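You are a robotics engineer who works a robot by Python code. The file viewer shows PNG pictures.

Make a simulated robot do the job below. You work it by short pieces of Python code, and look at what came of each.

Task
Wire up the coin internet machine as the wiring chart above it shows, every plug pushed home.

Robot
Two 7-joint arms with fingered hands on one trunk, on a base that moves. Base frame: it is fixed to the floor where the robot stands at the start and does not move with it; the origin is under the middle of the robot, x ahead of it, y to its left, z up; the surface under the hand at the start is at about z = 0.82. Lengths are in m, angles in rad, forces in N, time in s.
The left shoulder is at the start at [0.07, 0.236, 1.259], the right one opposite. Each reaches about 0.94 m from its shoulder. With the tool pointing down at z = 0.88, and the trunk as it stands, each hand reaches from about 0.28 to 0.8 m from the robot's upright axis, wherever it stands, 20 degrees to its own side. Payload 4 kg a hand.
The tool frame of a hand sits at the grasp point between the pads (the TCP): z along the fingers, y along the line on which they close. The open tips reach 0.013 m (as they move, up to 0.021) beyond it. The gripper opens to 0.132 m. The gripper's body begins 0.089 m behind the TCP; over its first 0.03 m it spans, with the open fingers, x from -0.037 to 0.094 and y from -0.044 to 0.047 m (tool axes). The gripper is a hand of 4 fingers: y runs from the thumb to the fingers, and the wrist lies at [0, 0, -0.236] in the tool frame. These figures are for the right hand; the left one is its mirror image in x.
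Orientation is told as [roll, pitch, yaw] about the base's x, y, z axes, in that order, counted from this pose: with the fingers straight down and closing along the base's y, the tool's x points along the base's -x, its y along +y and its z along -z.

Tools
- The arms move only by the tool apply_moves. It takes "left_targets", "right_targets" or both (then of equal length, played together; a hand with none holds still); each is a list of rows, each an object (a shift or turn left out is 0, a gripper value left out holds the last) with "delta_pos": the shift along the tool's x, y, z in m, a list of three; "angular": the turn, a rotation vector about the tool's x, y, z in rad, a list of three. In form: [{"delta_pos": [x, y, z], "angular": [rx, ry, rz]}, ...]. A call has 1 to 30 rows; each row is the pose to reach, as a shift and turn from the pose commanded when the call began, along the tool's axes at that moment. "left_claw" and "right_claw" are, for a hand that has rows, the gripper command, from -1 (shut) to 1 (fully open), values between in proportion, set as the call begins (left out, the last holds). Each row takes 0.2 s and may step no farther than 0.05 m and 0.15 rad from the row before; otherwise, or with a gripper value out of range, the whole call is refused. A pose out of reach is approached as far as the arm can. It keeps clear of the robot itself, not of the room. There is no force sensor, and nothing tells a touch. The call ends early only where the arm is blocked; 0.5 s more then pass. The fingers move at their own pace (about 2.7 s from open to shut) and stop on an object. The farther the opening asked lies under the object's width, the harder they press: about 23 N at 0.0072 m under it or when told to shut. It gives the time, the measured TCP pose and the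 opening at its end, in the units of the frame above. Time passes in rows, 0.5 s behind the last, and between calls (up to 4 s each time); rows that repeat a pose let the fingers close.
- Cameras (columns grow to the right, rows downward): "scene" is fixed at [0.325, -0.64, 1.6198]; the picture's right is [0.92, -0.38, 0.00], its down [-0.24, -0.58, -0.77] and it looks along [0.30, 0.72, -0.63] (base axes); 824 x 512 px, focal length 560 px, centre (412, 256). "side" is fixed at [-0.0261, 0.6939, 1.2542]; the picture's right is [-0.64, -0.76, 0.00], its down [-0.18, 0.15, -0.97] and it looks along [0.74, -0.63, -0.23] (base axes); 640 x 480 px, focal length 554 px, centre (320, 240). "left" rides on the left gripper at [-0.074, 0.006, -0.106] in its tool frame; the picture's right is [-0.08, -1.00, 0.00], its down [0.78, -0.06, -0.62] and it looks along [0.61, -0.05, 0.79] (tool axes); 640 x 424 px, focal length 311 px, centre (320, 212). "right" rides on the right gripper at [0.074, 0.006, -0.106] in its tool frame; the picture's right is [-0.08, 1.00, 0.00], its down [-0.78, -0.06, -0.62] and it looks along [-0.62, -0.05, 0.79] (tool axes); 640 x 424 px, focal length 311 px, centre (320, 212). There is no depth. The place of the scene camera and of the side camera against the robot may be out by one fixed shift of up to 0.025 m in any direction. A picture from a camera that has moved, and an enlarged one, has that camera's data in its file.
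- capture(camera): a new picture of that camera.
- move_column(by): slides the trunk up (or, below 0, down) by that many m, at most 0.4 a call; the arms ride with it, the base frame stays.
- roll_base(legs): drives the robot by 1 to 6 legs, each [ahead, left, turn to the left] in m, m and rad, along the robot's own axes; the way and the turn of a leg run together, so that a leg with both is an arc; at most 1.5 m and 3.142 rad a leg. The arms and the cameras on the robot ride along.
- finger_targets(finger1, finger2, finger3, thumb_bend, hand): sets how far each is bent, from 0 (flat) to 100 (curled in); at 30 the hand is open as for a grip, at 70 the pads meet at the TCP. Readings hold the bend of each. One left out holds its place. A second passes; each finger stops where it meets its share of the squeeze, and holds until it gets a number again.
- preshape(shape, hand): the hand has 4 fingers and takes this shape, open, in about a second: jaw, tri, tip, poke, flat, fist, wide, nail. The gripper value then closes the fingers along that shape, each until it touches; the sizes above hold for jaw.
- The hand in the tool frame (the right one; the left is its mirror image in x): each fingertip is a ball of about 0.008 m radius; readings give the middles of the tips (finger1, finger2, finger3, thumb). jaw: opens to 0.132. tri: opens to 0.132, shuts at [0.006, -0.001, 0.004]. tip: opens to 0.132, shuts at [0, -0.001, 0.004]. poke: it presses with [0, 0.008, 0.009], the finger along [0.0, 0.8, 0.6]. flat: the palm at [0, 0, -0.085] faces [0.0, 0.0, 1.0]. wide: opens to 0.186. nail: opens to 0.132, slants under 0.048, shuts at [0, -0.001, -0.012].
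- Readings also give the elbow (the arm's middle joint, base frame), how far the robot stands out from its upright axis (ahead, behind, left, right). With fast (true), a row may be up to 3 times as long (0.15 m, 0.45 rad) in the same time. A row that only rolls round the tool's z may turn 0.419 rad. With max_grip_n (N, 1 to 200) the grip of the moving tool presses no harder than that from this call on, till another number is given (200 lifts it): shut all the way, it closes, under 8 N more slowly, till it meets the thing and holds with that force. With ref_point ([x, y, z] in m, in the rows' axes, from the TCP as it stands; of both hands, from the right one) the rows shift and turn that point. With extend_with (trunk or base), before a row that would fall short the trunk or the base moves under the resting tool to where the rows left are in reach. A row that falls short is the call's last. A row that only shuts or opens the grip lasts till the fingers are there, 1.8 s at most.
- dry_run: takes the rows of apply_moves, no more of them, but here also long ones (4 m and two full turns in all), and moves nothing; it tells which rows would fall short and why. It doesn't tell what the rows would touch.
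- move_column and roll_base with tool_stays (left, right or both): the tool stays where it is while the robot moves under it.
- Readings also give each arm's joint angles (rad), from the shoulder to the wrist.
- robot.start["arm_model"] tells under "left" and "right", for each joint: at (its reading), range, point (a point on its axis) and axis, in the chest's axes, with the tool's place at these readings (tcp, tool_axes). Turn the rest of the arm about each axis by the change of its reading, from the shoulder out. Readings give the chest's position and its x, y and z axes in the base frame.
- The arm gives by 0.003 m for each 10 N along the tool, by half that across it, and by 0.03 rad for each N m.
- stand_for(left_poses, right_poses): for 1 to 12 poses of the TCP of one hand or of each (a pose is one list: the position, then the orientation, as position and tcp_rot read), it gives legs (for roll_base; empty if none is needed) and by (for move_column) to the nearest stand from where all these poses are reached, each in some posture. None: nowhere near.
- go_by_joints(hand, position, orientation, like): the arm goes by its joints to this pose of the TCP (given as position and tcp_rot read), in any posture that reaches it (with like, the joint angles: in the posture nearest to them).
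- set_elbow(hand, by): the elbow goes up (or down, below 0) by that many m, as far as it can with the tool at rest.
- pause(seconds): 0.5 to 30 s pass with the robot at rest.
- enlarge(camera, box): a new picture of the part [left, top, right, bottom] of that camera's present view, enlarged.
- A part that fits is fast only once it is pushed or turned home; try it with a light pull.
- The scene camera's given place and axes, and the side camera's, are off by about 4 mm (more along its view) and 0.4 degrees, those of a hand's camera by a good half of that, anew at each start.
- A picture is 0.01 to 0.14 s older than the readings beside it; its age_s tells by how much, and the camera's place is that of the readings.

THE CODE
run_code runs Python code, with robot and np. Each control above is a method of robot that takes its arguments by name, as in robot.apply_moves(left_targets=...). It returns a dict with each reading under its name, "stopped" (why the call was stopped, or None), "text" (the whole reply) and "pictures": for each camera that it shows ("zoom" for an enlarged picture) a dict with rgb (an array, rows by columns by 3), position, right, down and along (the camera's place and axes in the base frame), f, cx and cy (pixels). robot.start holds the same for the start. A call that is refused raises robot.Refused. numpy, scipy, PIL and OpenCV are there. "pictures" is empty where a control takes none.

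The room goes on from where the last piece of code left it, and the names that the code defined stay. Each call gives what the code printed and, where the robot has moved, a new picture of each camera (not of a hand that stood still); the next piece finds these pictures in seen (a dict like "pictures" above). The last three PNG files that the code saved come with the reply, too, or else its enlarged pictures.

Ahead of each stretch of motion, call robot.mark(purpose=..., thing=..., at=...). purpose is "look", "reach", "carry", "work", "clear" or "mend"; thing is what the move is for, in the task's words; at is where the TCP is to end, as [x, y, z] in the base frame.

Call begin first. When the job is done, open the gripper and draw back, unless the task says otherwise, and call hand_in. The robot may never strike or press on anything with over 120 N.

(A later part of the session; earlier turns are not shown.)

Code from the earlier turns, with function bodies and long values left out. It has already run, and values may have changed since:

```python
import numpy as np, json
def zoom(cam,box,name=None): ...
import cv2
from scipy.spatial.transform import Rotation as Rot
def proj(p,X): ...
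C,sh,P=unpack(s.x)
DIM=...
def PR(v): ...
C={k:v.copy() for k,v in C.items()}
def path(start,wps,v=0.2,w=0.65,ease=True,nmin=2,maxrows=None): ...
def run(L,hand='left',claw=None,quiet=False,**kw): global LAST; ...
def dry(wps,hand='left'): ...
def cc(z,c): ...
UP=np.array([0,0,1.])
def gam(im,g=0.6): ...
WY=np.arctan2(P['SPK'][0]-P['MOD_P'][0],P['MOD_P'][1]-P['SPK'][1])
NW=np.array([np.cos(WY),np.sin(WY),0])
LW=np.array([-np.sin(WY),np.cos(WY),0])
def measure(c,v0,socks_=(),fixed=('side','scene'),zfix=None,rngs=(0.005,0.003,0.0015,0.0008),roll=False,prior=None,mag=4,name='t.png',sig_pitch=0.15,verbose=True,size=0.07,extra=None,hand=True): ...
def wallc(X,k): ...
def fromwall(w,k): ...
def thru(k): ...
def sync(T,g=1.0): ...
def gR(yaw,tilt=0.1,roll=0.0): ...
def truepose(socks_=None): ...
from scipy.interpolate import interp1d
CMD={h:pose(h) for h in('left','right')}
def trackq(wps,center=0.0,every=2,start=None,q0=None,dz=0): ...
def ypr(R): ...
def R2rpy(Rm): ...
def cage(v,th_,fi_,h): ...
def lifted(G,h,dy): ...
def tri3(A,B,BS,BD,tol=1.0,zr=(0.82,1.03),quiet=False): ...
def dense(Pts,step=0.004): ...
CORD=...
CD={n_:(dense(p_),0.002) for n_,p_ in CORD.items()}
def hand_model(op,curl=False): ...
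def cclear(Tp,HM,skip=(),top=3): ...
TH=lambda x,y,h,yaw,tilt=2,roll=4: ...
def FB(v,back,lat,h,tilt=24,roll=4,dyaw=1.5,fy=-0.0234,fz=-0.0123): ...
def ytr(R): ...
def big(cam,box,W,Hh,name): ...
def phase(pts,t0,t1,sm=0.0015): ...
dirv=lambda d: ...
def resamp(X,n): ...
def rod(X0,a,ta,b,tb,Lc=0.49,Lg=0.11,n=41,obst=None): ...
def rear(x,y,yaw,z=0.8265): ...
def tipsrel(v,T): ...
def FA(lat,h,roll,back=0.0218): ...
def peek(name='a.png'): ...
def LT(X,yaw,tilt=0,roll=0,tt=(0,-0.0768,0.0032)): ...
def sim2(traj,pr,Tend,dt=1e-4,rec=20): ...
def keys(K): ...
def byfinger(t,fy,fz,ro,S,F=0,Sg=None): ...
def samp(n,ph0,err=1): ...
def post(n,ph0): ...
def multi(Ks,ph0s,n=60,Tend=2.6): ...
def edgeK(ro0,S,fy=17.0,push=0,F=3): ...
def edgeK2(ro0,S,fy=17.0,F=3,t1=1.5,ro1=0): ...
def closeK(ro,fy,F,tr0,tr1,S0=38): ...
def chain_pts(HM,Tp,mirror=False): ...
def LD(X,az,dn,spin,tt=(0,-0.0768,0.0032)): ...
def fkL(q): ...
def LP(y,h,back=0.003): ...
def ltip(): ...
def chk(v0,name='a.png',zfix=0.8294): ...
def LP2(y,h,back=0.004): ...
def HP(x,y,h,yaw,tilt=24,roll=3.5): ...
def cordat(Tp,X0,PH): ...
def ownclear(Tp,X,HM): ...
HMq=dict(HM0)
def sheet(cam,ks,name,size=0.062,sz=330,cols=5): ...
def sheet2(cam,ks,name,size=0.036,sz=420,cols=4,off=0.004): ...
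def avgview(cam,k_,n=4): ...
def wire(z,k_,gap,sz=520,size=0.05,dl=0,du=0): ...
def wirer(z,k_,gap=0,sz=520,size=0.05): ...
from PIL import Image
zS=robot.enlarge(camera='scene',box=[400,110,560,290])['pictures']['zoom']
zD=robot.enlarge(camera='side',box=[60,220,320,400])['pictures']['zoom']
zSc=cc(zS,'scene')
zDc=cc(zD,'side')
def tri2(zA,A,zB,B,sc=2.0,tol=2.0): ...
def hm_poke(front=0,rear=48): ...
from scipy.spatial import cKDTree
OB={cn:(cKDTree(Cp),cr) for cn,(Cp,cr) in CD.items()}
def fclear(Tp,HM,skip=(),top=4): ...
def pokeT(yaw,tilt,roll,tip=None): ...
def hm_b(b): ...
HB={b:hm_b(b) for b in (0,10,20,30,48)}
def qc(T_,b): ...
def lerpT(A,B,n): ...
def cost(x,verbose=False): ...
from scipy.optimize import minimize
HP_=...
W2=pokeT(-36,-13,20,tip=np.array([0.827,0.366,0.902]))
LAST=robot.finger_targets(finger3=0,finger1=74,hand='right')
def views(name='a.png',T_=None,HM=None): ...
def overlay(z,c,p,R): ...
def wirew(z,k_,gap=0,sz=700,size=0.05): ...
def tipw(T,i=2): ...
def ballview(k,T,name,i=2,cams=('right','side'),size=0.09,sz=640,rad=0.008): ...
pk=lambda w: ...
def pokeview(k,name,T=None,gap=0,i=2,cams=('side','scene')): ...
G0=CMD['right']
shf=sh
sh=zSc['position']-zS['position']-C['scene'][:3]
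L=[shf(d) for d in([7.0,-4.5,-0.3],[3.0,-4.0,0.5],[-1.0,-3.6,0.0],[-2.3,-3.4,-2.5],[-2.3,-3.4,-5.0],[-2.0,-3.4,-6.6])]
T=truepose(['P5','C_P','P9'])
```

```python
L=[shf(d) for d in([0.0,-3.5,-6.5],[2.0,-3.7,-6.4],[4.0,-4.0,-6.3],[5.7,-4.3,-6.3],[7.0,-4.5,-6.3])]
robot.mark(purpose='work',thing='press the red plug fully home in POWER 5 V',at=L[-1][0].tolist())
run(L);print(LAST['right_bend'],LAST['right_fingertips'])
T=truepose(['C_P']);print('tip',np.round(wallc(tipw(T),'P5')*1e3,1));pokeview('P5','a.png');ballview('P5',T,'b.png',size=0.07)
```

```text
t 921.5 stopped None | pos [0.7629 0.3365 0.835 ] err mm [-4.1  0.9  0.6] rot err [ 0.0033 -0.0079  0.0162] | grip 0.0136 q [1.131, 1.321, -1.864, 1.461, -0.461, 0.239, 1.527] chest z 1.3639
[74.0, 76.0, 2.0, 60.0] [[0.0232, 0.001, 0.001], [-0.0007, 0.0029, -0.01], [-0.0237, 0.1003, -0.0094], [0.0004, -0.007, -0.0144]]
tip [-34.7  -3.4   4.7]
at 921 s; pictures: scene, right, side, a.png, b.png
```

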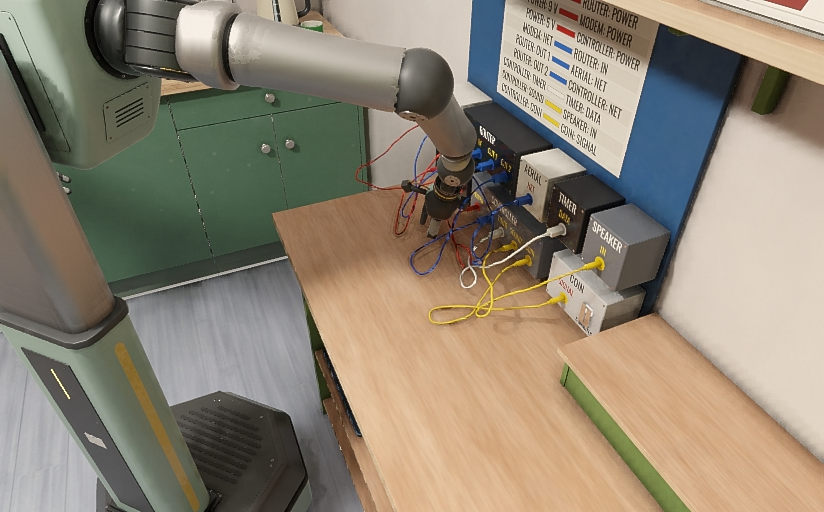

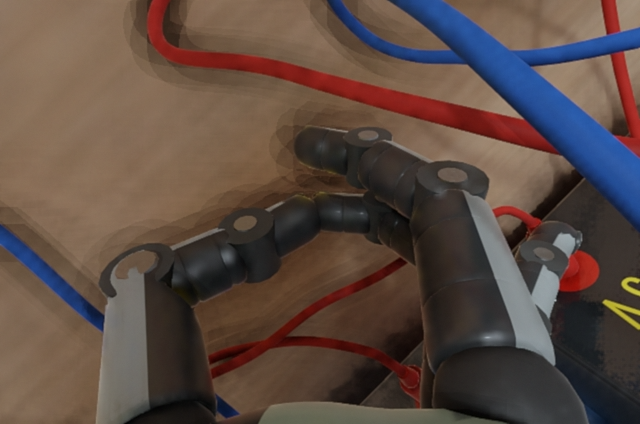

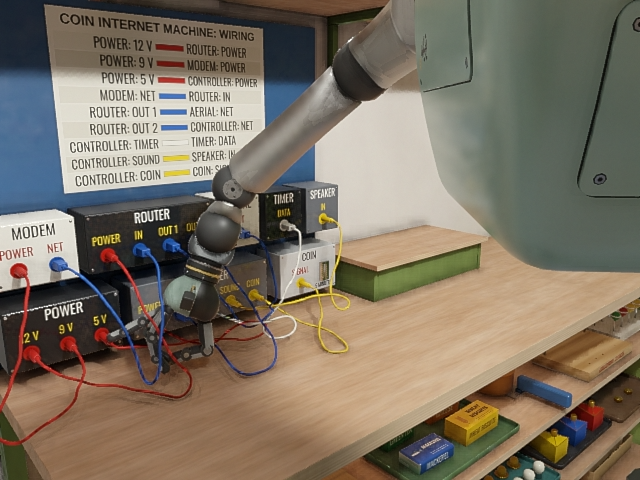

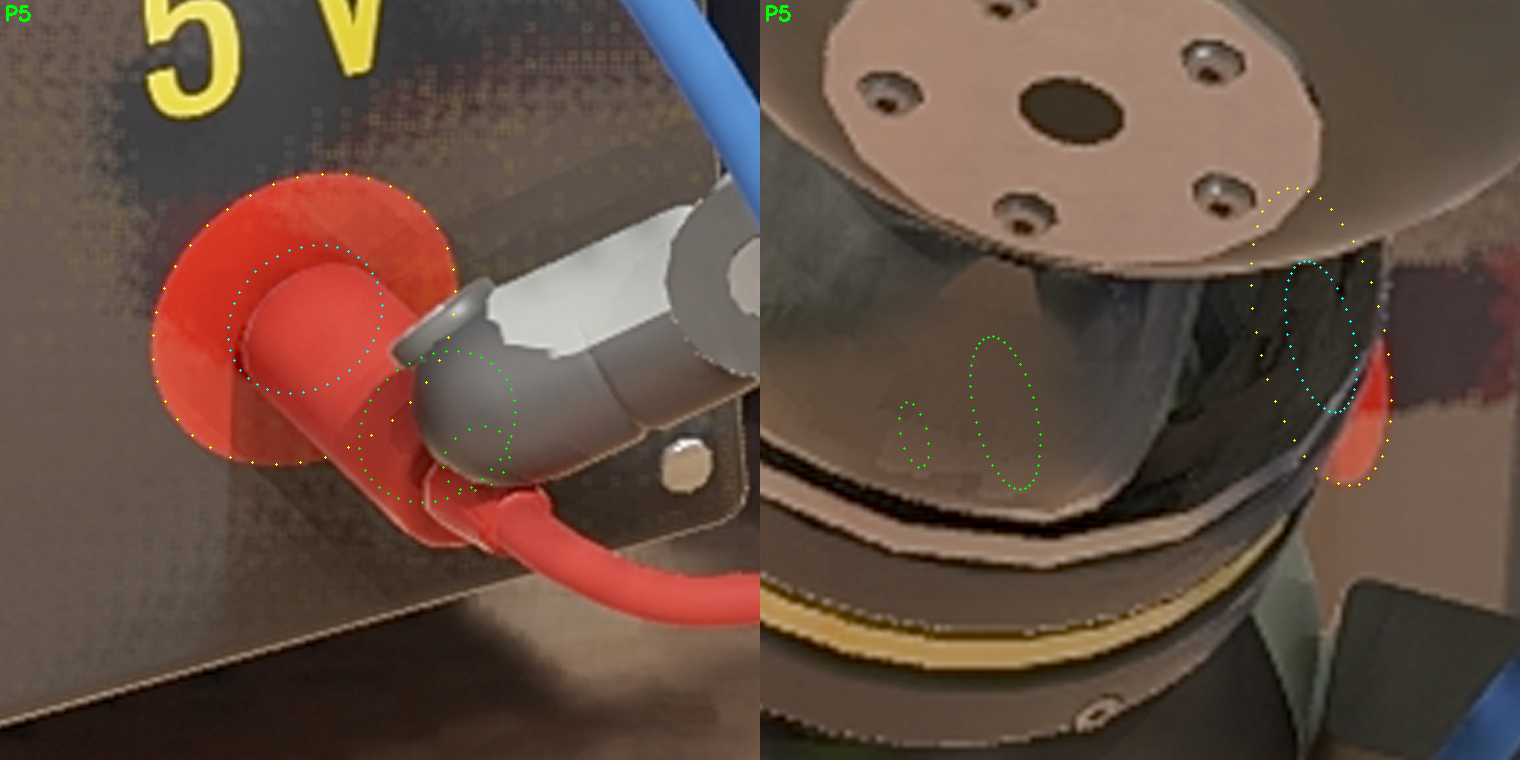

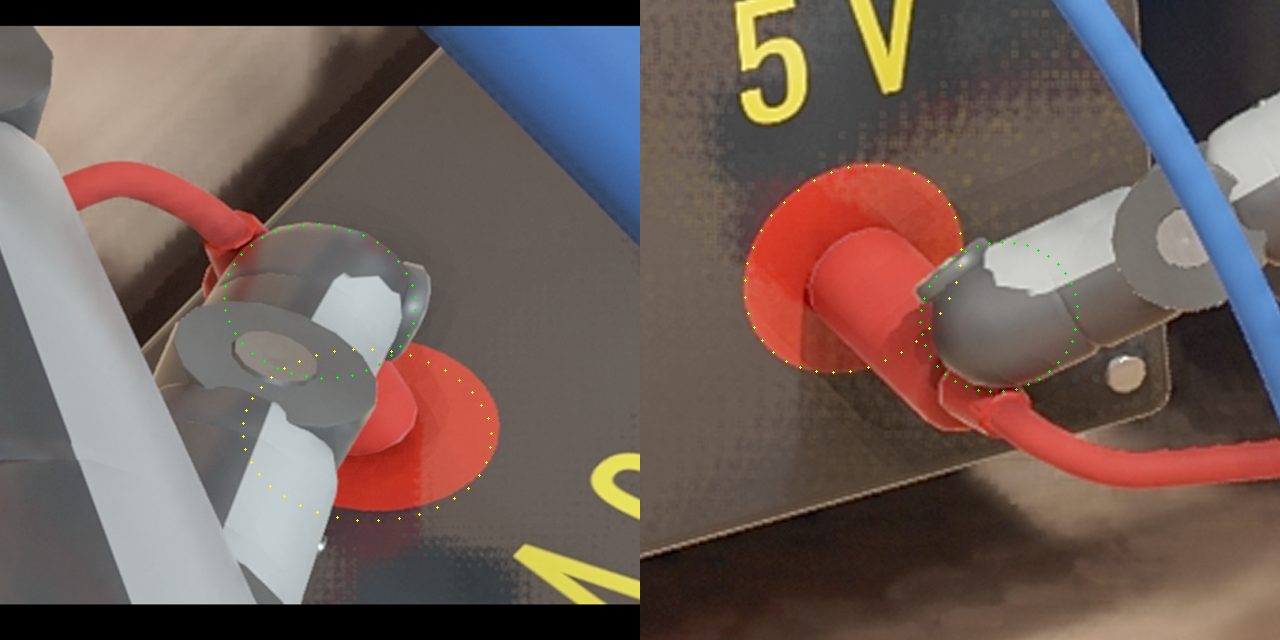

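```python
L=[shf(d) for d in([7.2,-4.1,-5.2],[7.5,-3.7,-4.0],[7.7,-3.3,-2.8])]
run(L);print(LAST['right_bend'],LAST['right_fingertips'])
T=truepose(['C_P']);print('tip',np.round(wallc(tipw(T),'P5')*1e3,1));pokeview('P5','a.png',cams=('side',));ballview('P5',T,'b.png',size=0.07)
```

```text
t 922.4 stopped None | pos [0.767  0.3382 0.8376] err mm [-0.7  1.3 -0.3] rot err [-0.002   0.0007  0.0053] | grip 0.0136 q [1.14, 1.319, -1.859, 1.457, -0.48, 0.241, 1.539] chest z 1.3642
[74.0, 76.0, 0.0, 60.0] [[0.0232, 0.001, 0.001], [-0.0007, 0.0029, -0.01], [-0.0225, 0.1041, -0.0137], [0.0004, -0.007, -0.0144]]
tip [-28.4  -1.7  11.5]
at 922 s; pictures: scene, right, side, a.png, b.png
```

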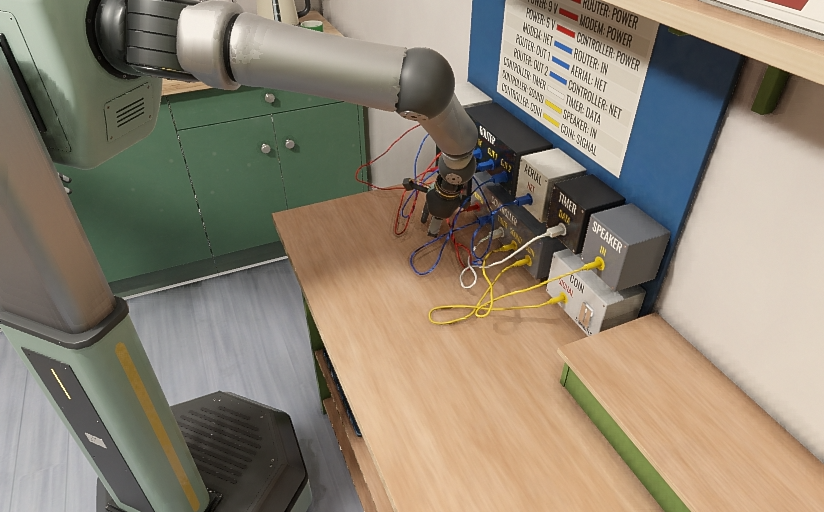

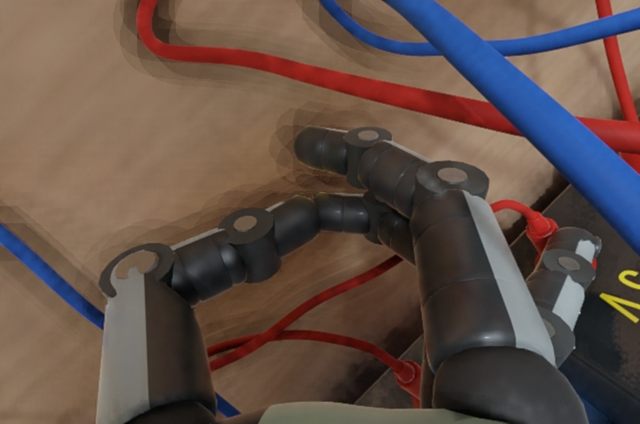

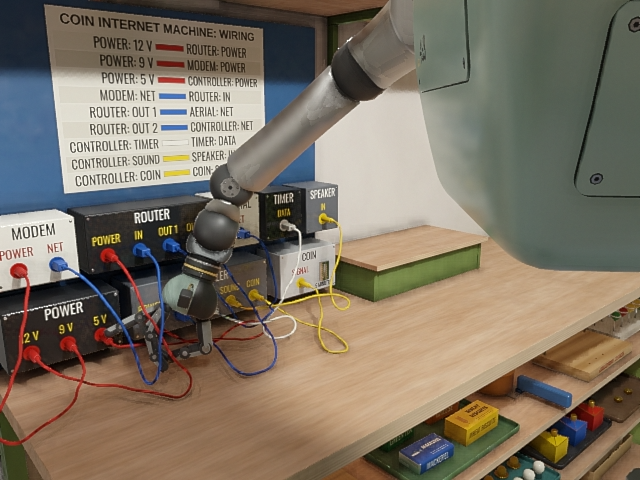

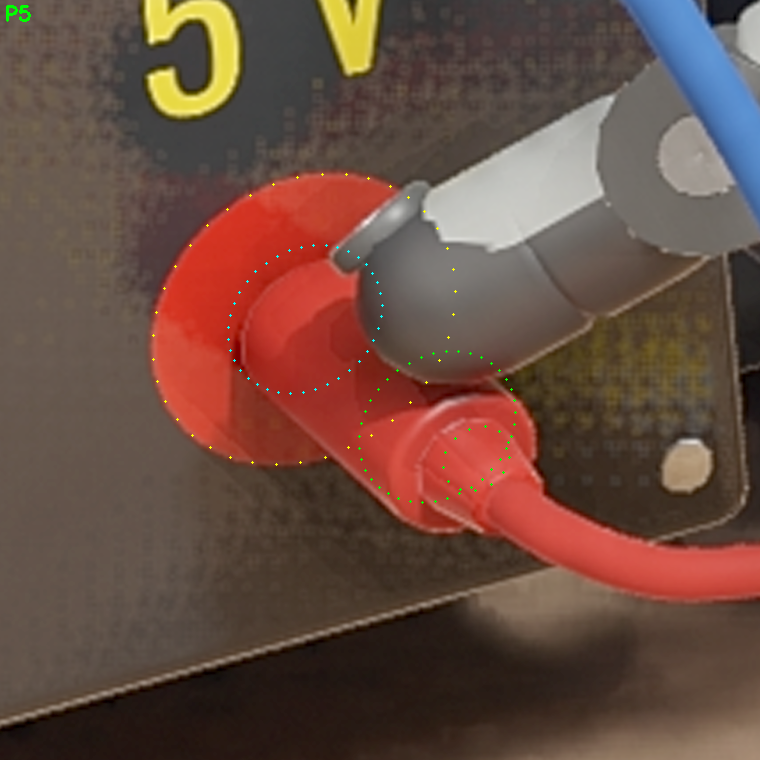

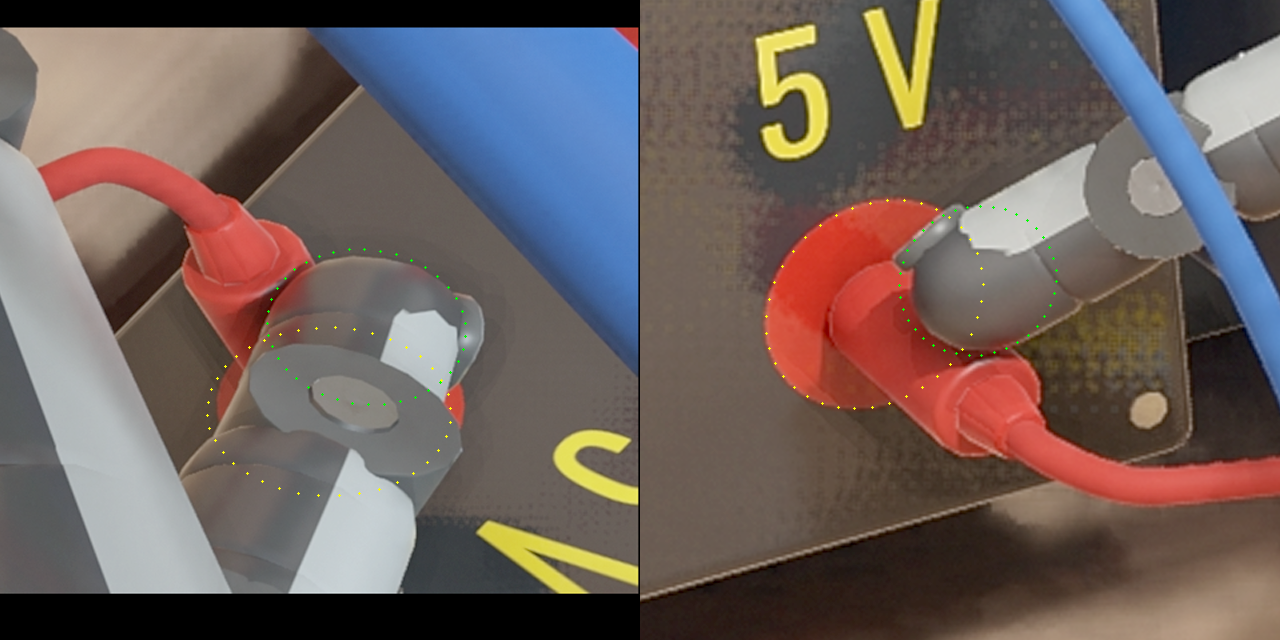

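```python
BS_=[0,30,48,70,85];FA=np.array([[[0.103,-0.012],[0.087,-0.029],[0.063,-0.053]],[[0.0745,0.0045],[0.07,-0.017],[0.058,-0.048]],[[0.045,0.005],[0.052,-0.014],[0.048,-0.044]],[[0.008,0.004],[0.024,-0.010],[0.038,-0.043]],[[-0.012,-0.008],[0.008,-0.016],[0.031,-0.043]]])
fsh=interp1d(BS_,FA,axis=0)
def hm_f(f1,f2,f3,th):
    H=dict(HMq)
    for nm,x_,b in(('rear',-0.023,f1),('f2',0,f2),('front',0.023,f3)): H[nm]=(dense([[x_,-a,c] for a,c in fsh(b)]+[[x_,-0.033,-0.085]]),0.0085)
    H['thumb']=(dense([[0,a+0.002,c] for a,c in fsh(th)]+[[0,0.033,-0.088]]),0.010);return H
NB2=np.array([0,0.001,0.004])
def pinT(w,yaw,tilt,roll,k='P5'):
    R=gR(np.radians(yaw)+WY,np.radians(tilt),np.radians(roll));return fromwall(np.array(w)*1e-3,k)-R@NB2,R
res=[]
for f3 in (10,50):
  for f1 in (30,55):
    H=hm_f(f1,66,f3,66)
    for yaw in range(-30,31,10):
        for tilt in range(-10,61,7):
            for roll in range(20,81,7):
                T_=pinT([-35.8,-1.5,-1],yaw,tilt,roll)
                if abs(T_[1][:,1]@NW)>0.36: continue
                c_=fclear(T_,H,skip={('thumb','R5'),('f2','R5')},top=4)
                res.append((sum(np.exp(-a/6) for a,b,c in c_),f3,f1,yaw,tilt,roll,[(float(a),b,c) for a,b,c in c_],np.round(T_[0]+T_[1]@[0,0,-0.115],3)))
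res.sort(key=lambda a:a[0])
for r_ in res[:25]: print(r_[1:6],*r_[6:])
```

```text
(10, 55, 20, 46, 48) [(0.0, 'palm', 'B1'), (1.9, 'cam', 'R1'), (7.5, 'rear', 'R1'), (9.9, 'ball', 'B3up')] [0.777 0.313 0.927]
(50, 55, 20, 46, 48) [(0.0, 'palm', 'B1'), (1.9, 'cam', 'R1'), (7.5, 'rear', 'R1'), (9.9, 'ball', 'B3up')] [0.777 0.313 0.927]
(10, 30, 20, 46, 48) [(0.0, 'palm', 'B1'), (1.9, 'cam', 'R1'), (7.0, 'rear', 'R1'), (9.9, 'ball', 'B3up')] [0.777 0.313 0.927]
(50, 30, 20, 46, 48) [(0.0, 'palm', 'B1'), (1.9, 'cam', 'R1'), (7.0, 'rear', 'R1'), (9.9, 'ball', 'B3up')] [0.777 0.313 0.927]
(10, 55, 10, 39, 55) [(2.1, 'cam', 'R1'), (2.2, 'palm', 'B1'), (2.6, 'cam', 'B1'), (8.4, 'rear', 'R1')] [0.776 0.312 0.925]
(50, 55, 10, 39, 55) [(2.1, 'cam', 'R1'), (2.2, 'palm', 'B1'), (2.6, 'cam', 'B1'), (8.4, 'rear', 'R1')] [0.776 0.312 0.925]
(10, 30, 10, 39, 55) [(2.1, 'cam', 'R1'), (2.2, 'palm', 'B1'), (2.6, 'cam', 'B1'), (8.1, 'rear', 'R1')] [0.776 0.312 0.925]
(50, 30, 10, 39, 55) [(2.1, 'cam', 'R1'), (2.2, 'palm', 'B1'), (2.6, 'cam', 'B1'), (8.1, 'rear', 'R1')] [0.776 0.312 0.925]
(10, 30, 0, 32, 62) [(-1.8, 'cam', 'B1'), (1.3, 'cam', 'R1'), (6.8, 'palm', 'B1'), (7.4, 'ball', 'B3up')] [0.773 0.311 0.92 ]
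(10, 55, 0, 32, 62) [(-1.8, 'cam', 'B1'), (1.3, 'cam', 'R1'), (6.8, 'palm', 'B1'), (7.4, 'ball', 'B3up')] [0.773 0.311 0.92 ]
(50, 30, 0, 32, 62) [(-1.8, 'cam', 'B1'), (1.3, 'cam', 'R1'), (6.8, 'palm', 'B1'), (7.3, 'front', 'wall')] [0.773 0.311 0.92 ]
(50, 55, 0, 32, 62) [(-1.8, 'cam', 'B1'), (1.3, 'cam', 'R1'), (6.8, 'palm', 'B1'), (7.3, 'front', 'wall')] [0.773 0.311 0.92 ]
(10, 30, 0, 25, 55) [(-0.3, 'cam', 'B1'), (1.2, 'palm', 'B1'), (2.0, 'ball', 'B3up'), (8.2, 'cam', 'R1')] [0.786 0.312 0.934]
(10, 55, 0, 25, 55) [(-0.3, 'cam', 'B1'), (1.2, 'palm', 'B1'), (2.0, 'ball', 'B3up'), (8.2, 'cam', 'R1')] [0.786 0.312 0.934]
(10, 55, 20, 39, 48) [(-4.1, 'ball', 'B3up'), (2.4, 'palm', 'B1'), (11.4, 'cam', 'R1'), (11.5, 'thumb', 'plC_P')] [0.789 0.31  0.934]
(50, 55, 20, 39, 48) [(-4.1, 'ball', 'B3up'), (2.4, 'palm', 'B1'), (11.4, 'cam', 'R1'), (11.5, 'thumb', 'plC_P')] [0.789 0.31  0.934]
(50, 30, 0, 25, 55) [(-0.3, 'cam', 'B1'), (1.2, 'palm', 'B1'), (2.0, 'ball', 'B3up'), (6.1, 'front', 'wall')] [0.786 0.312 0.934]
(50, 55, 0, 25, 55) [(-0.3, 'cam', 'B1'), (1.2, 'palm', 'B1'), (2.0, 'ball', 'B3up'), (6.1, 'front', 'wall')] [0.786 0.312 0.934]
(10, 30, 20, 39, 48) [(-4.1, 'ball', 'B3up'), (2.4, 'palm', 'B1'), (11.4, 'cam', 'R1'), (11.4, 'rear', 'R1')] [0.789 0.31  0.934]
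(50, 30, 20, 39, 48) [(-4.1, 'ball', 'B3up'), (2.4, 'palm', 'B1'), (11.4, 'cam', 'R1'), (11.4, 'rear', 'R1')] [0.789 0.31  0.934]
(10, 55, 20, 46, 55) [(-4.5, 'ball', 'B3up'), (2.1, 'cam', 'R1'), (10.1, 'palm', 'B1'), (12.2, 'palm', 'R5')] [0.779 0.307 0.919]
(50, 55, 20, 46, 55) [(-4.5, 'ball', 'B3up'), (2.1, 'cam', 'R1'), (10.1, 'palm', 'B1'), (12.2, 'palm', 'R5')] [0.779 0.307 0.919]
(10, 55, 10, 32, 48) [(-4.7, 'palm', 'B1'), (3.9, 'cam', 'B1'), (8.9, 'cam', 'R1'), (9.4, 'ball', 'B3up')] [0.787 0.316 0.94 ]
(50, 55, 10, 32, 48) [(-4.7, 'palm', 'B1'), (3.9, 'cam', 'B1'), (8.9, 'cam', 'R1'), (9.4, 'ball', 'B3up')] [0.787 0.316 0.94 ]
(10, 30, 10, 32, 48) [(-4.7, 'palm', 'B1'), (3.9, 'cam', 'B1'), (8.9, 'cam', 'R1'), (9.2, 'rear', 'R1')] [0.787 0.316 0.94 ]
at 922 s; pictures: none, as the robot has not moved
```

```python
CORD['R5'][:4]=[[0.833,0.400,0.8685],[0.821,0.396,0.867],[0.81,0.378,0.867],[0.801,0.354,0.866]]
CD['R5']=(dense(CORD['R5']),0.002);OB['R5']=(cKDTree(CD['R5'][0]),0.002)
Hc=hm_f(55,67,40,67);Ho=hm_f(55,62,40,62)
res=[]
for yaw in range(0,31,4):
    for tilt in range(25,56,3):
        for roll in range(44,70,3):
            T_=pinT([-34,-1,-1],yaw,tilt,roll)
            if abs(T_[1][:,1]@NW)>0.22: continue
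            c_=fclear(T_,Hc,skip={('thumb','R5'),('f2','R5')},top=6)
            res.append((sum(np.exp(-a/6) for a,b,c in c_),yaw,tilt,roll,round(float(T_[1][:,1]@NW),2),[(float(a),b,c) for a,b,c in c_[:5]],[(float(a),b,c) for a,b,c in fclear(T_,{'thumb':Ho['thumb']},top=2)]))
res.sort(key=lambda a:a[0])
for r_ in res[:14]: print(r_[1:5],*r_[5:])
for o in [(12,40,56)]:
    T_=pinT([-36,-2,-3],*o);print(np.round(T_[1],2));print(np.round([wallc(x_,'P5')*1e3 for x_ in (T_[0]+Ho['thumb'][0][::4]@T_[1].T)]))
print(np.round([wallc(np.array(x_),'P5')*1e3 for x_ in CORD['R5'][:7]]))
```

```text
(16, 40, 50, 0.18) [(1.4, 'palm', 'B1'), (3.6, 'ball', 'B3up'), (4.4, 'cam', 'R1'), (8.5, 'cam', 'B1'), (11.1, 'rear', 'R1')] [(7.4, 'thumb', 'R5'), (15.1, 'thumb', 'plC_P')]
(20, 46, 50, 0.22) [(0.5, 'cam', 'R1'), (3.4, 'palm', 'B1'), (4.7, 'ball', 'B3up'), (10.1, 'rear', 'R1'), (10.5, 'cam', 'B1')] [(5.1, 'thumb', 'R5'), (15.9, 'thumb', 'plC_P')]
(16, 43, 53, 0.17) [(1.0, 'cam', 'R1'), (3.9, 'ball', 'B3up'), (4.4, 'palm', 'B1'), (7.1, 'cam', 'B1'), (10.7, 'rear', 'R1')] [(2.4, 'thumb', 'R5'), (18.4, 'thumb', 'plC_P')]
(12, 37, 53, 0.13) [(1.3, 'ball', 'B3up'), (3.1, 'palm', 'B1'), (4.4, 'cam', 'R1'), (5.8, 'cam', 'B1'), (12.1, 'rear', 'R1')] [(4.7, 'thumb', 'R5'), (17.2, 'thumb', 'plC_P')]
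(16, 37, 47, 0.19) [(-1.9, 'palm', 'B1'), (5.0, 'ball', 'B3up'), (7.7, 'cam', 'R1'), (9.2, 'cam', 'B1'), (11.2, 'rear', 'R1')] [(8.6, 'thumb', 'R5'), (12.5, 'thumb', 'plC_P')]
(12, 34, 50, 0.13) [(-0.0, 'palm', 'B1'), (2.1, 'ball', 'B3up'), (6.5, 'cam', 'B1'), (7.7, 'cam', 'R1'), (12.4, 'front', 'wall')] [(8.3, 'thumb', 'R5'), (14.3, 'thumb', 'plC_P')]
(12, 40, 56, 0.12) [(1.2, 'cam', 'R1'), (2.6, 'ball', 'B3up'), (4.2, 'cam', 'B1'), (6.0, 'palm', 'B1'), (11.6, 'rear', 'R1')] [(-0.4, 'thumb', 'R5'), (18.7, 'thumb', 'bench')]
(20, 43, 50, 0.22) [(-2.1, 'ball', 'B3up'), (4.7, 'cam', 'R1'), (4.7, 'palm', 'B1'), (12.8, 'rear', 'R1'), (13.4, 'cam', 'B1')] [(5.7, 'thumb', 'R5'), (13.1, 'thumb', 'plC_P')]
(16, 34, 47, 0.19) [(-0.7, 'palm', 'B1'), (-0.4, 'ball', 'B3up'), (11.4, 'cam', 'B1'), (11.4, 'thumb', 'plC_P'), (11.7, 'cam', 'R1')] [(8.6, 'thumb', 'R5'), (10.2, 'thumb', 'plC_P')]
(16, 43, 50, 0.18) [(0.0, 'palm', 'B1'), (0.9, 'cam', 'R1'), (5.8, 'cam', 'B1'), (8.5, 'rear', 'R1'), (10.2, 'ball', 'B3up')] [(4.0, 'thumb', 'R5'), (17.8, 'thumb', 'plC_P')]
(12, 40, 53, 0.13) [(1.2, 'cam', 'R1'), (1.4, 'palm', 'B1'), (2.8, 'cam', 'B1'), (8.8, 'ball', 'B3up'), (9.2, 'rear', 'R1')] [(1.3, 'thumb', 'R5'), (20.2, 'thumb', 'plC_P')]
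(20, 46, 53, 0.21) [(-1.5, 'ball', 'B3up'), (0.7, 'cam', 'R1'), (7.7, 'palm', 'B1'), (11.5, 'cam', 'B1'), (12.5, 'rear', 'R1')] [(3.7, 'thumb', 'R5'), (16.6, 'thumb', 'plC_P')]
(16, 37, 50, 0.18) [(-2.8, 'ball', 'B3up'), (2.7, 'palm', 'B1'), (8.3, 'cam', 'R1'), (11.1, 'cam', 'B1'), (13.2, 'thumb', 'plC_P')] [(7.0, 'thumb', 'R5'), (12.3, 'thumb', 'plC_P')]
(12, 37, 50, 0.13) [(-1.6, 'palm', 'B1'), (3.9, 'cam', 'B1'), (4.2, 'cam', 'R1'), (8.7, 'ball', 'B3up'), (9.7, 'rear', 'R1')] [(6.1, 'thumb', 'R5'), (17.0, 'thumb', 'plC_P')]
[[ 0.87  0.13  0.48]
 [-0.34 -0.54  0.77]
 [ 0.36 -0.83 -0.43]]
[[-33. -14. -22.]
 [-38. -29. -25.]
 [-45. -43. -23.]
 [-52. -56. -19.]
 [-60. -67. -12.]
 [-68. -77.  -2.]
 [-76. -87.   7.]]
[[ -37.   -2.   -4.]
 [ -49.   -6.   -5.]
 [ -61.  -24.   -5.]
 [ -70.  -47.   -6.]
 [ -74.  -69.   -7.]
 [ -80.  -98.  -13.]
 [ -88. -128.  -15.]]
at 922 s; pictures: none, as the robot has not moved
```

```python
ALLO=np.concatenate([tr.data for tr,cr in OB.values()]);ALLR=np.concatenate([np.full(len(tr.data),cr) for tr,cr in OB.values()])
TC=cKDTree(ALLO[ALLR<0.005]);TPl=cKDTree(np.r_[ALLO[ALLR>0.005],dense([P['P5'],P['P5']-NW*0.021-UP*0.002])])
def reg(nm,H): HB[nm]=H;HP_[nm]=(np.concatenate([v[0][::2] for v in H.values()]),np.concatenate([np.full(len(v[0][::2]),v[1]) for v in H.values()]))
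reg('o',hm_f(60,62,40,62));reg('m',hm_f(66,66,20,62))
O2=(15,40,51);F2=pinT([-36.5,-2,-3.5],*O2)
def mk(x): return pinT(x[:3],*x[3:])
print('W2 as pinch pose',np.round(wallc(W2[0]+W2[1]@NB2,'P5')*1e3),[round(qc(W2,b)*1e3) for b in (0,'m','o')],'final',qc(F2,'o'))
def cost2(u,verbose=False):
    x=u*5;M1,M2=mk(x[:6]),mk(np.r_[x[6:9],O2])
    a=[qc(T_,'o') for T_ in lerpT(W2,M1,8)[1:]];b=[qc(T_,'o') for T_ in lerpT(M1,M2,7)[1:]];c=[qc(T_,'o') for T_ in lerpT(M2,F2,6)[1:]]
    if verbose: print(np.round(x),np.round(np.array(a)*1e3),np.round(np.array(b)*1e3),np.round(np.array(c)*1e3))
    rot=(Rot.from_matrix(M1[1]@W2[1].T).magnitude()+Rot.from_matrix(M1[1]@M2[1].T).magnitude())
    return np.exp(-np.array(a+b+c)/0.006).sum()+10*(np.linalg.norm(M1[0]-W2[0])+np.linalg.norm(M1[0]-M2[0])+np.linalg.norm(M2[0]-F2[0]))+rot
best=None
for st in ([-70,-70,30,-8,20,35,-40,-22,14],[-60,-50,35,0,30,40,-38,-15,12]):
    r_=minimize(cost2,np.array(st)/5,method='Powell',options=dict(maxfev=900,xtol=0.03));print(r_.fun);cost2(r_.x,True)
    if best is None or r_.fun<best[0]: best=(r_.fun,r_.x*5)
x=best[1];M1,M2=mk(x[:6]),mk(np.r_[x[6:9],O2])
trackq([W2,M1,M2,F2]);print(dry([W2,M1,M2,F2,(F2[0]+NW*0.01,F2[1])]))
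```

```text
W2 as pinch pose [-122.  -95.  -16.] [10, 7, -3] final 0.002737609809680972
10.304670969900451
[ -85. -103.   33.  -10.   30.   51.  -42.  -18.   15.] [ 7.  7.  8.  9. 11. 13. 14.] [10.  5.  2.  1.  2.  4.] [5. 5. 4. 4. 3.]
11.925576400704772
[-49. -77.  37.   3.  34.  44. -40. -16.  14.] [ 8. 10.  6.  3.  4.  6.  4.] [4. 3. 2. 2. 3. 5.] [5. 4. 4. 4. 3.]
0 [0.761 0.325 0.846] [ 1.15  1.34 -1.86  1.5  -0.51  0.21  1.55] 0.71 0.189
2 [0.752 0.302 0.871] [ 1.16  1.49 -1.86  1.69 -0.46  0.06  1.52] 0.71 0.192
4 [0.759 0.299 0.891] [ 1.11  1.58 -1.9   1.83 -0.18 -0.11  1.39] 0.67 0.202
6 [0.772 0.297 0.904] [ 1.04  1.6  -1.98  1.87  0.18 -0.22  1.21] 0.58 0.207
8 [0.788 0.298 0.908] [ 0.95  1.52 -2.07  1.8   0.56 -0.23  1.05] 0.49 0.208
10 [0.821 0.368 0.895] [ 0.98  1.35 -2.05  1.55  0.54 -0.04  1.  ] 0.52 0.21
12 [0.832 0.398 0.871] [ 0.95  1.23 -2.04  1.41  0.56 -0.    1.03] 0.52 0.223
every row is in reach
right fingertips at the last pose, as now bent (base frame): [[0.822, 0.407, 0.862], [0.836, 0.394, 0.879], [0.837, 0.445, 0.968], [0.836, 0.384, 0.872]]
at 922 s; pictures: scene, side
```

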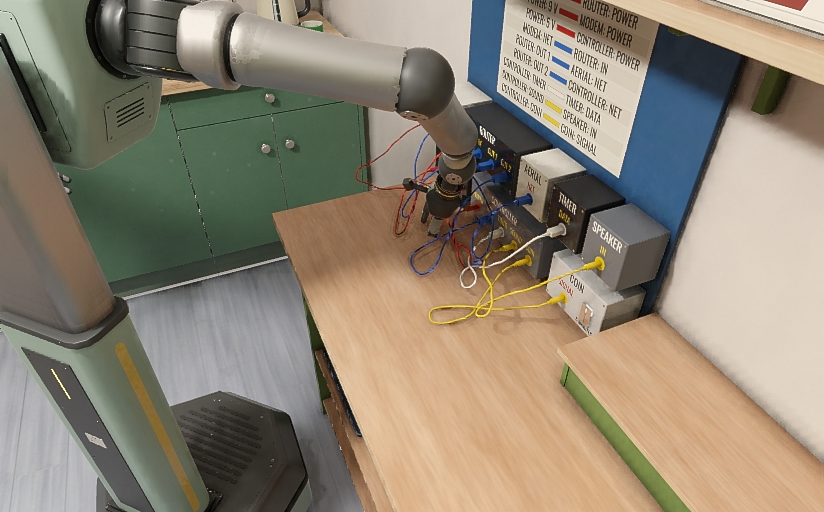

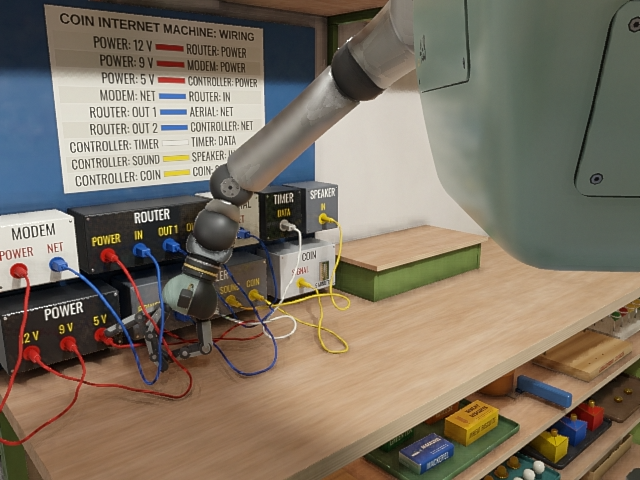

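```python
UPq=shf([5,-8,6])
for s,W3 in zip(np.linspace(0,1,6),lerpT(W2,M1,6)):
    print(round(s,1),[round(qc(W3,b)*1e3) for b in (0,'m','o')],[(float(a),b,c) for a,b,c in fclear(W3,HB[0],top=2)],[(float(a),b,c) for a,b,c in fclear(W3,HB['o'],top=3)])
for T_ in lerpT(M1,M2,6)+lerpT(M2,F2,4)[1:]: print([(float(a),b,c) for a,b,c in fclear(T_,HB['o'],top=4)])
print([round(qc(T_,0)*1e3) for T_ in path(CMD['right'],[UPq,W2],v=0.05)])
```

```text
0.0 [10, 7, -3] [(9.9, 'thumb', 'B3low'), (14.3, 'palm', 'B3up')] [(-3.5, 'front', 'R5'), (6.6, 'thumb', 'B3low'), (14.3, 'palm', 'B3up')]
0.2 [11, 7, 7] [(11.2, 'thumb', 'B3low'), (14.7, 'palm', 'B3up')] [(6.5, 'thumb', 'B3low'), (14.7, 'palm', 'B3up'), (15.6, 'front', 'R5')]
0.4 [13, 8, 8] [(12.8, 'thumb', 'B3low'), (15.8, 'palm', 'B3up')] [(7.1, 'thumb', 'B3low'), (15.8, 'palm', 'B3up'), (18.0, 'rear', 'B1')]
0.6 [13, 9, 9] [(12.6, 'front', 'B1'), (14.7, 'thumb', 'B3low')] [(8.2, 'thumb', 'B3low'), (13.3, 'thumb', 'R5'), (16.5, 'palm', 'B3up')]
0.8 [-1, 12, 12] [(-1.1, 'front', 'B1'), (15.8, 'palm', 'B3up')] [(11.3, 'thumb', 'B3low'), (12.5, 'thumb', 'R5'), (15.8, 'palm', 'B3up')]
1.0 [-6, 1, 14] [(-6.4, 'front', 'B1'), (13.7, 'palm', 'B3up')] [(13.7, 'palm', 'B3up'), (15.1, 'thumb', 'B3low'), (17.5, 'thumb', 'R5')]
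[(13.7, 'palm', 'B3up'), (15.1, 'thumb', 'B3low'), (17.5, 'thumb', 'R5'), (17.6, 'front', 'B1')]
[(9.7, 'thumb', 'R5'), (9.9, 'rear', 'B1'), (10.3, 'palm', 'B3up'), (11.9, 'front', 'B1')]
[(2.8, 'rear', 'B1'), (4.5, 'thumb', 'R5'), (8.1, 'front', 'B1'), (11.7, 'f2', 'B1')]
[(1.3, 'rear', 'B1'), (1.6, 'thumb', 'R5'), (9.2, 'f2', 'B1'), (9.3, 'front', 'B1')]
[(1.4, 'rear', 'B1'), (1.7, 'thumb', 'R5'), (6.4, 'rear', 'R1'), (8.4, 'f2', 'B1')]
[(2.4, 'palm', 'B1'), (4.4, 'rear', 'B1'), (4.4, 'thumb', 'R5'), (7.0, 'rear', 'R1')]
[(1.3, 'palm', 'B1'), (5.1, 'thumb', 'R5'), (5.5, 'ball', 'B3up'), (8.1, 'rear', 'R1')]
[(1.5, 'palm', 'B1'), (4.2, 'ball', 'B3up'), (5.0, 'thumb', 'R5'), (9.3, 'rear', 'R1')]
[(2.7, 'thumb', 'R5'), (3.1, 'palm', 'B1'), (4.1, 'ball', 'B3up'), (4.4, 'cam', 'R1')]
[0, 6, 11, 13, 12, 11, 10]
at 922 s; pictures: none, as the robot has not moved
```

```python
W3=lerpT(W2,M1,21)[9]
robot.mark(purpose='mend',thing='change to a two-finger pinch for the red plug in POWER 5 V',at=F2[0].tolist())
run(path(CMD['right'],[UPq,W2,W3],v=0.07,w=0.45))
LAST=robot.finger_targets(finger1=62,finger2=62,finger3=44,thumb_bend=62,hand='right');print(LAST['right_bend'],LAST['right_fingertips'])
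```

```text
t 924.7 stopped None | pos [0.7662 0.3002 0.8822] err mm [-0.3 -0.6  0. ] rot err [-0.001   0.0022 -0.0013] | grip 0.0136 q [1.066, 1.574, -1.885, 1.801, -0.141, -0.101, 1.382] chest z 1.3637
[62.0, 67.0, 32.0, 62.0] [[0.023, 0.0215, 0.0053], [0.0, 0.0168, 0.0006], [-0.0229, 0.071, 0.0053], [-0.0003, -0.0222, 0.0027]]
at 926 s; pictures: scene, right, side
```

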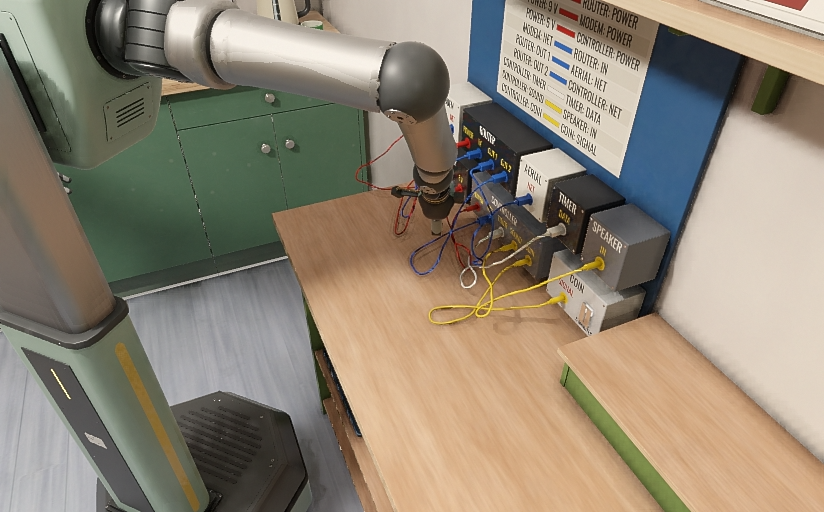

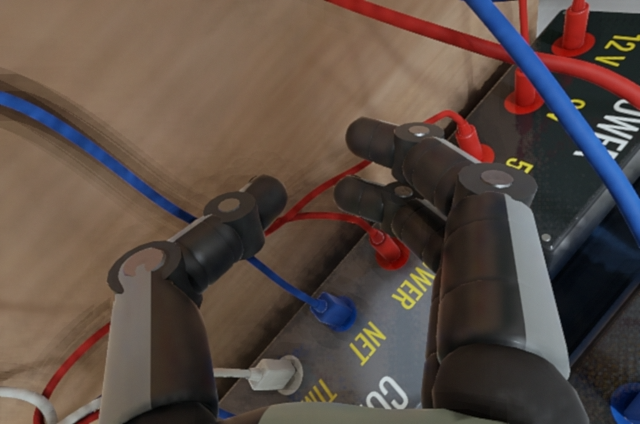

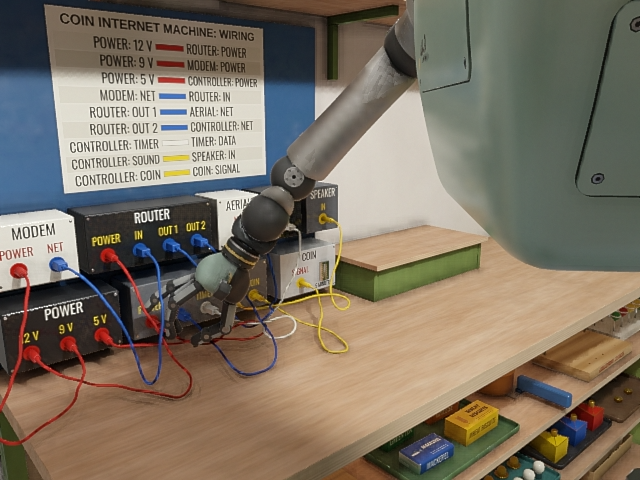

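```python
k='P5';v0=np.r_[P[k]-NW*0.0013,WY+0.05,np.radians(-4),0]
v,T,vs=measure('r',v0,socks_=['P9','P12','C_P','C_N','C_T'],fixed=('side',),rngs=(0.002,0.0012,0.0008,0.0006),prior=thru(k),mag=5,name='t.png',size=0.06)
p_,R_=PR(v);print(np.round(wallc(p_,k)*1e3,2),np.degrees(v[3]-WY),np.degrees(v[4:]),'rear',np.round(wallc(p_-R_[:,0]*DIM['r'][0],k)*1e3,2));vP5=v.copy()
views('ax.png',T,hm_f(62,66,32,62))
im=Image.open('ax.png');im.save('b.png')
```

```text
plug [0.8689 0.4028 0.8721] [ 3.7 -5.6 -0. ] [('right', 73, 0.07), ('side', 24, 0.18)] sockets ['P9', 'P12', 'C_P', 'C_N', 'C_T']
tcp [0.7661 0.2996 0.8816] vs cmd mm [-0.5 -1.2 -0.6] [-0.002   0.0015 -0.0025]
[-1.16 -0.22 -0.2 ] 2.407644518200888 [-5.5859 -0.    ] rear [-28.9   -1.39  -2.91]
at 926 s; pictures: t.png
```

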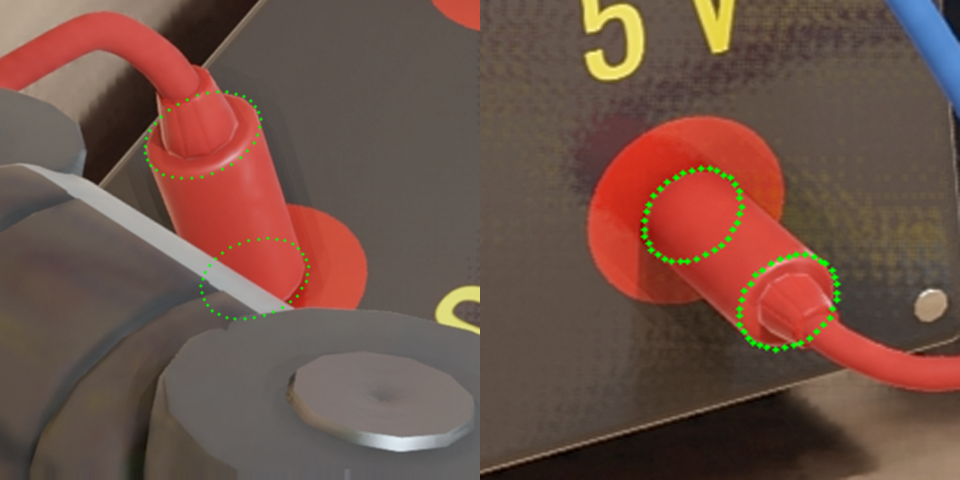

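View /tmp/b.png

```text
The path /tmp/b.png does not exist. Please provide a valid path.
```

```python
import os
im=np.array(Image.open('ax.png'));Image.fromarray(im[:,:-2]).save('c.png');print(im.shape,os.getcwd())
```

```text
(720, 2119, 3) /workdir/runs/start0
at 926 s; pictures: none, as the robot has not moved
```

```python
Image.open('ax.png').resize((1766,600),Image.LANCZOS).save('c.png')
def views(name='a.png',T_=None,HM=None):
    tl=[]
    for cam,box in(('scene',[370,110,530,270]),('side',[40,215,300,410])):
        z=cc(zoom(cam,box),cam);g=np.ascontiguousarray(gam(z['rgb'],0.75));s=700/g.shape[0];g=cv2.resize(g,None,fx=s,fy=s,interpolation=cv2.INTER_CUBIC)
        if HM is not None:
            for hn,(Hp,hr) in HM.items():
                for u,w in proj(z,T_[0]+Hp[::2]@T_[1].T): cv2.circle(g,(int(u*s),int(w*s)),1,(0,255,0),-1)
        tl.append(g[:,160:-160] if cam=='scene' else g)
    Image.fromarray(np.hstack(tl)).save(name)
```

```text
at 926 s; pictures: c.png
```

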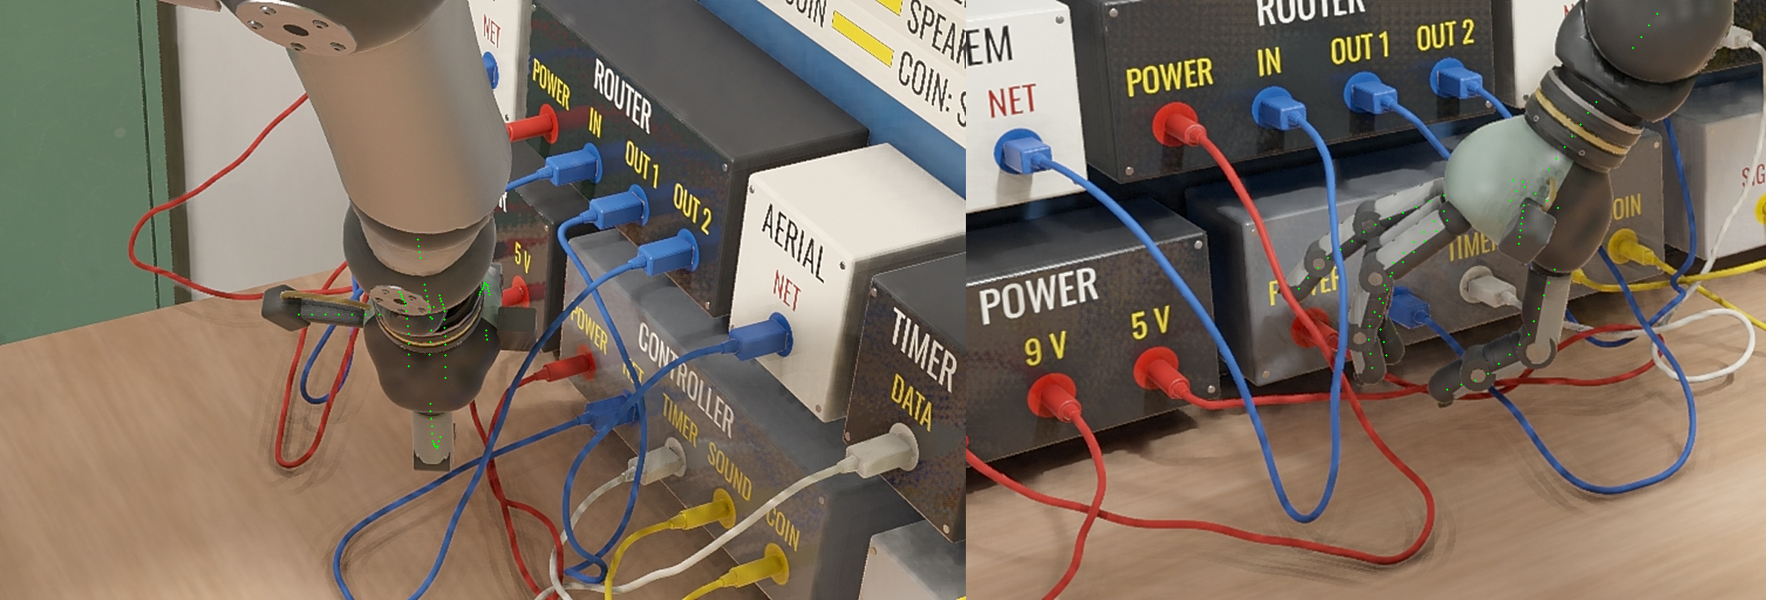

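```python
sync(T,0.7)
M2=pinT([-42,-19,15],*O2);M15=lerpT(M1,M2,3)[1]
robot.mark(purpose='reach',thing='red plug in POWER 5 V, to press it fully home',at=F2[0].tolist())
run(path(CMD['right'],[M1,M15],v=0.07,w=0.45));print(LAST['right_bend'],LAST['right_fingertips'])
views('a.png',CMD['right'],hm_f(62,62,44,62))
```

```text
t 928.7 stopped None | pos [0.8049 0.3414 0.8994] err mm [-1.1  2.7  0.2] rot err [-0.002  -0.0006  0.0023] | grip 0.0349 q [0.909, 1.443, -1.993, 1.684, 0.545, -0.133, 1.011] chest z 1.3637
[62.0, 62.0, 44.0, 62.0] [[0.023, 0.0215, 0.0053], [0.0, 0.0209, 0.0054], [-0.023, 0.0514, 0.0046], [0.0007, -0.023, 0.004]]
at 929 s; pictures: scene, right, side, a.png
```

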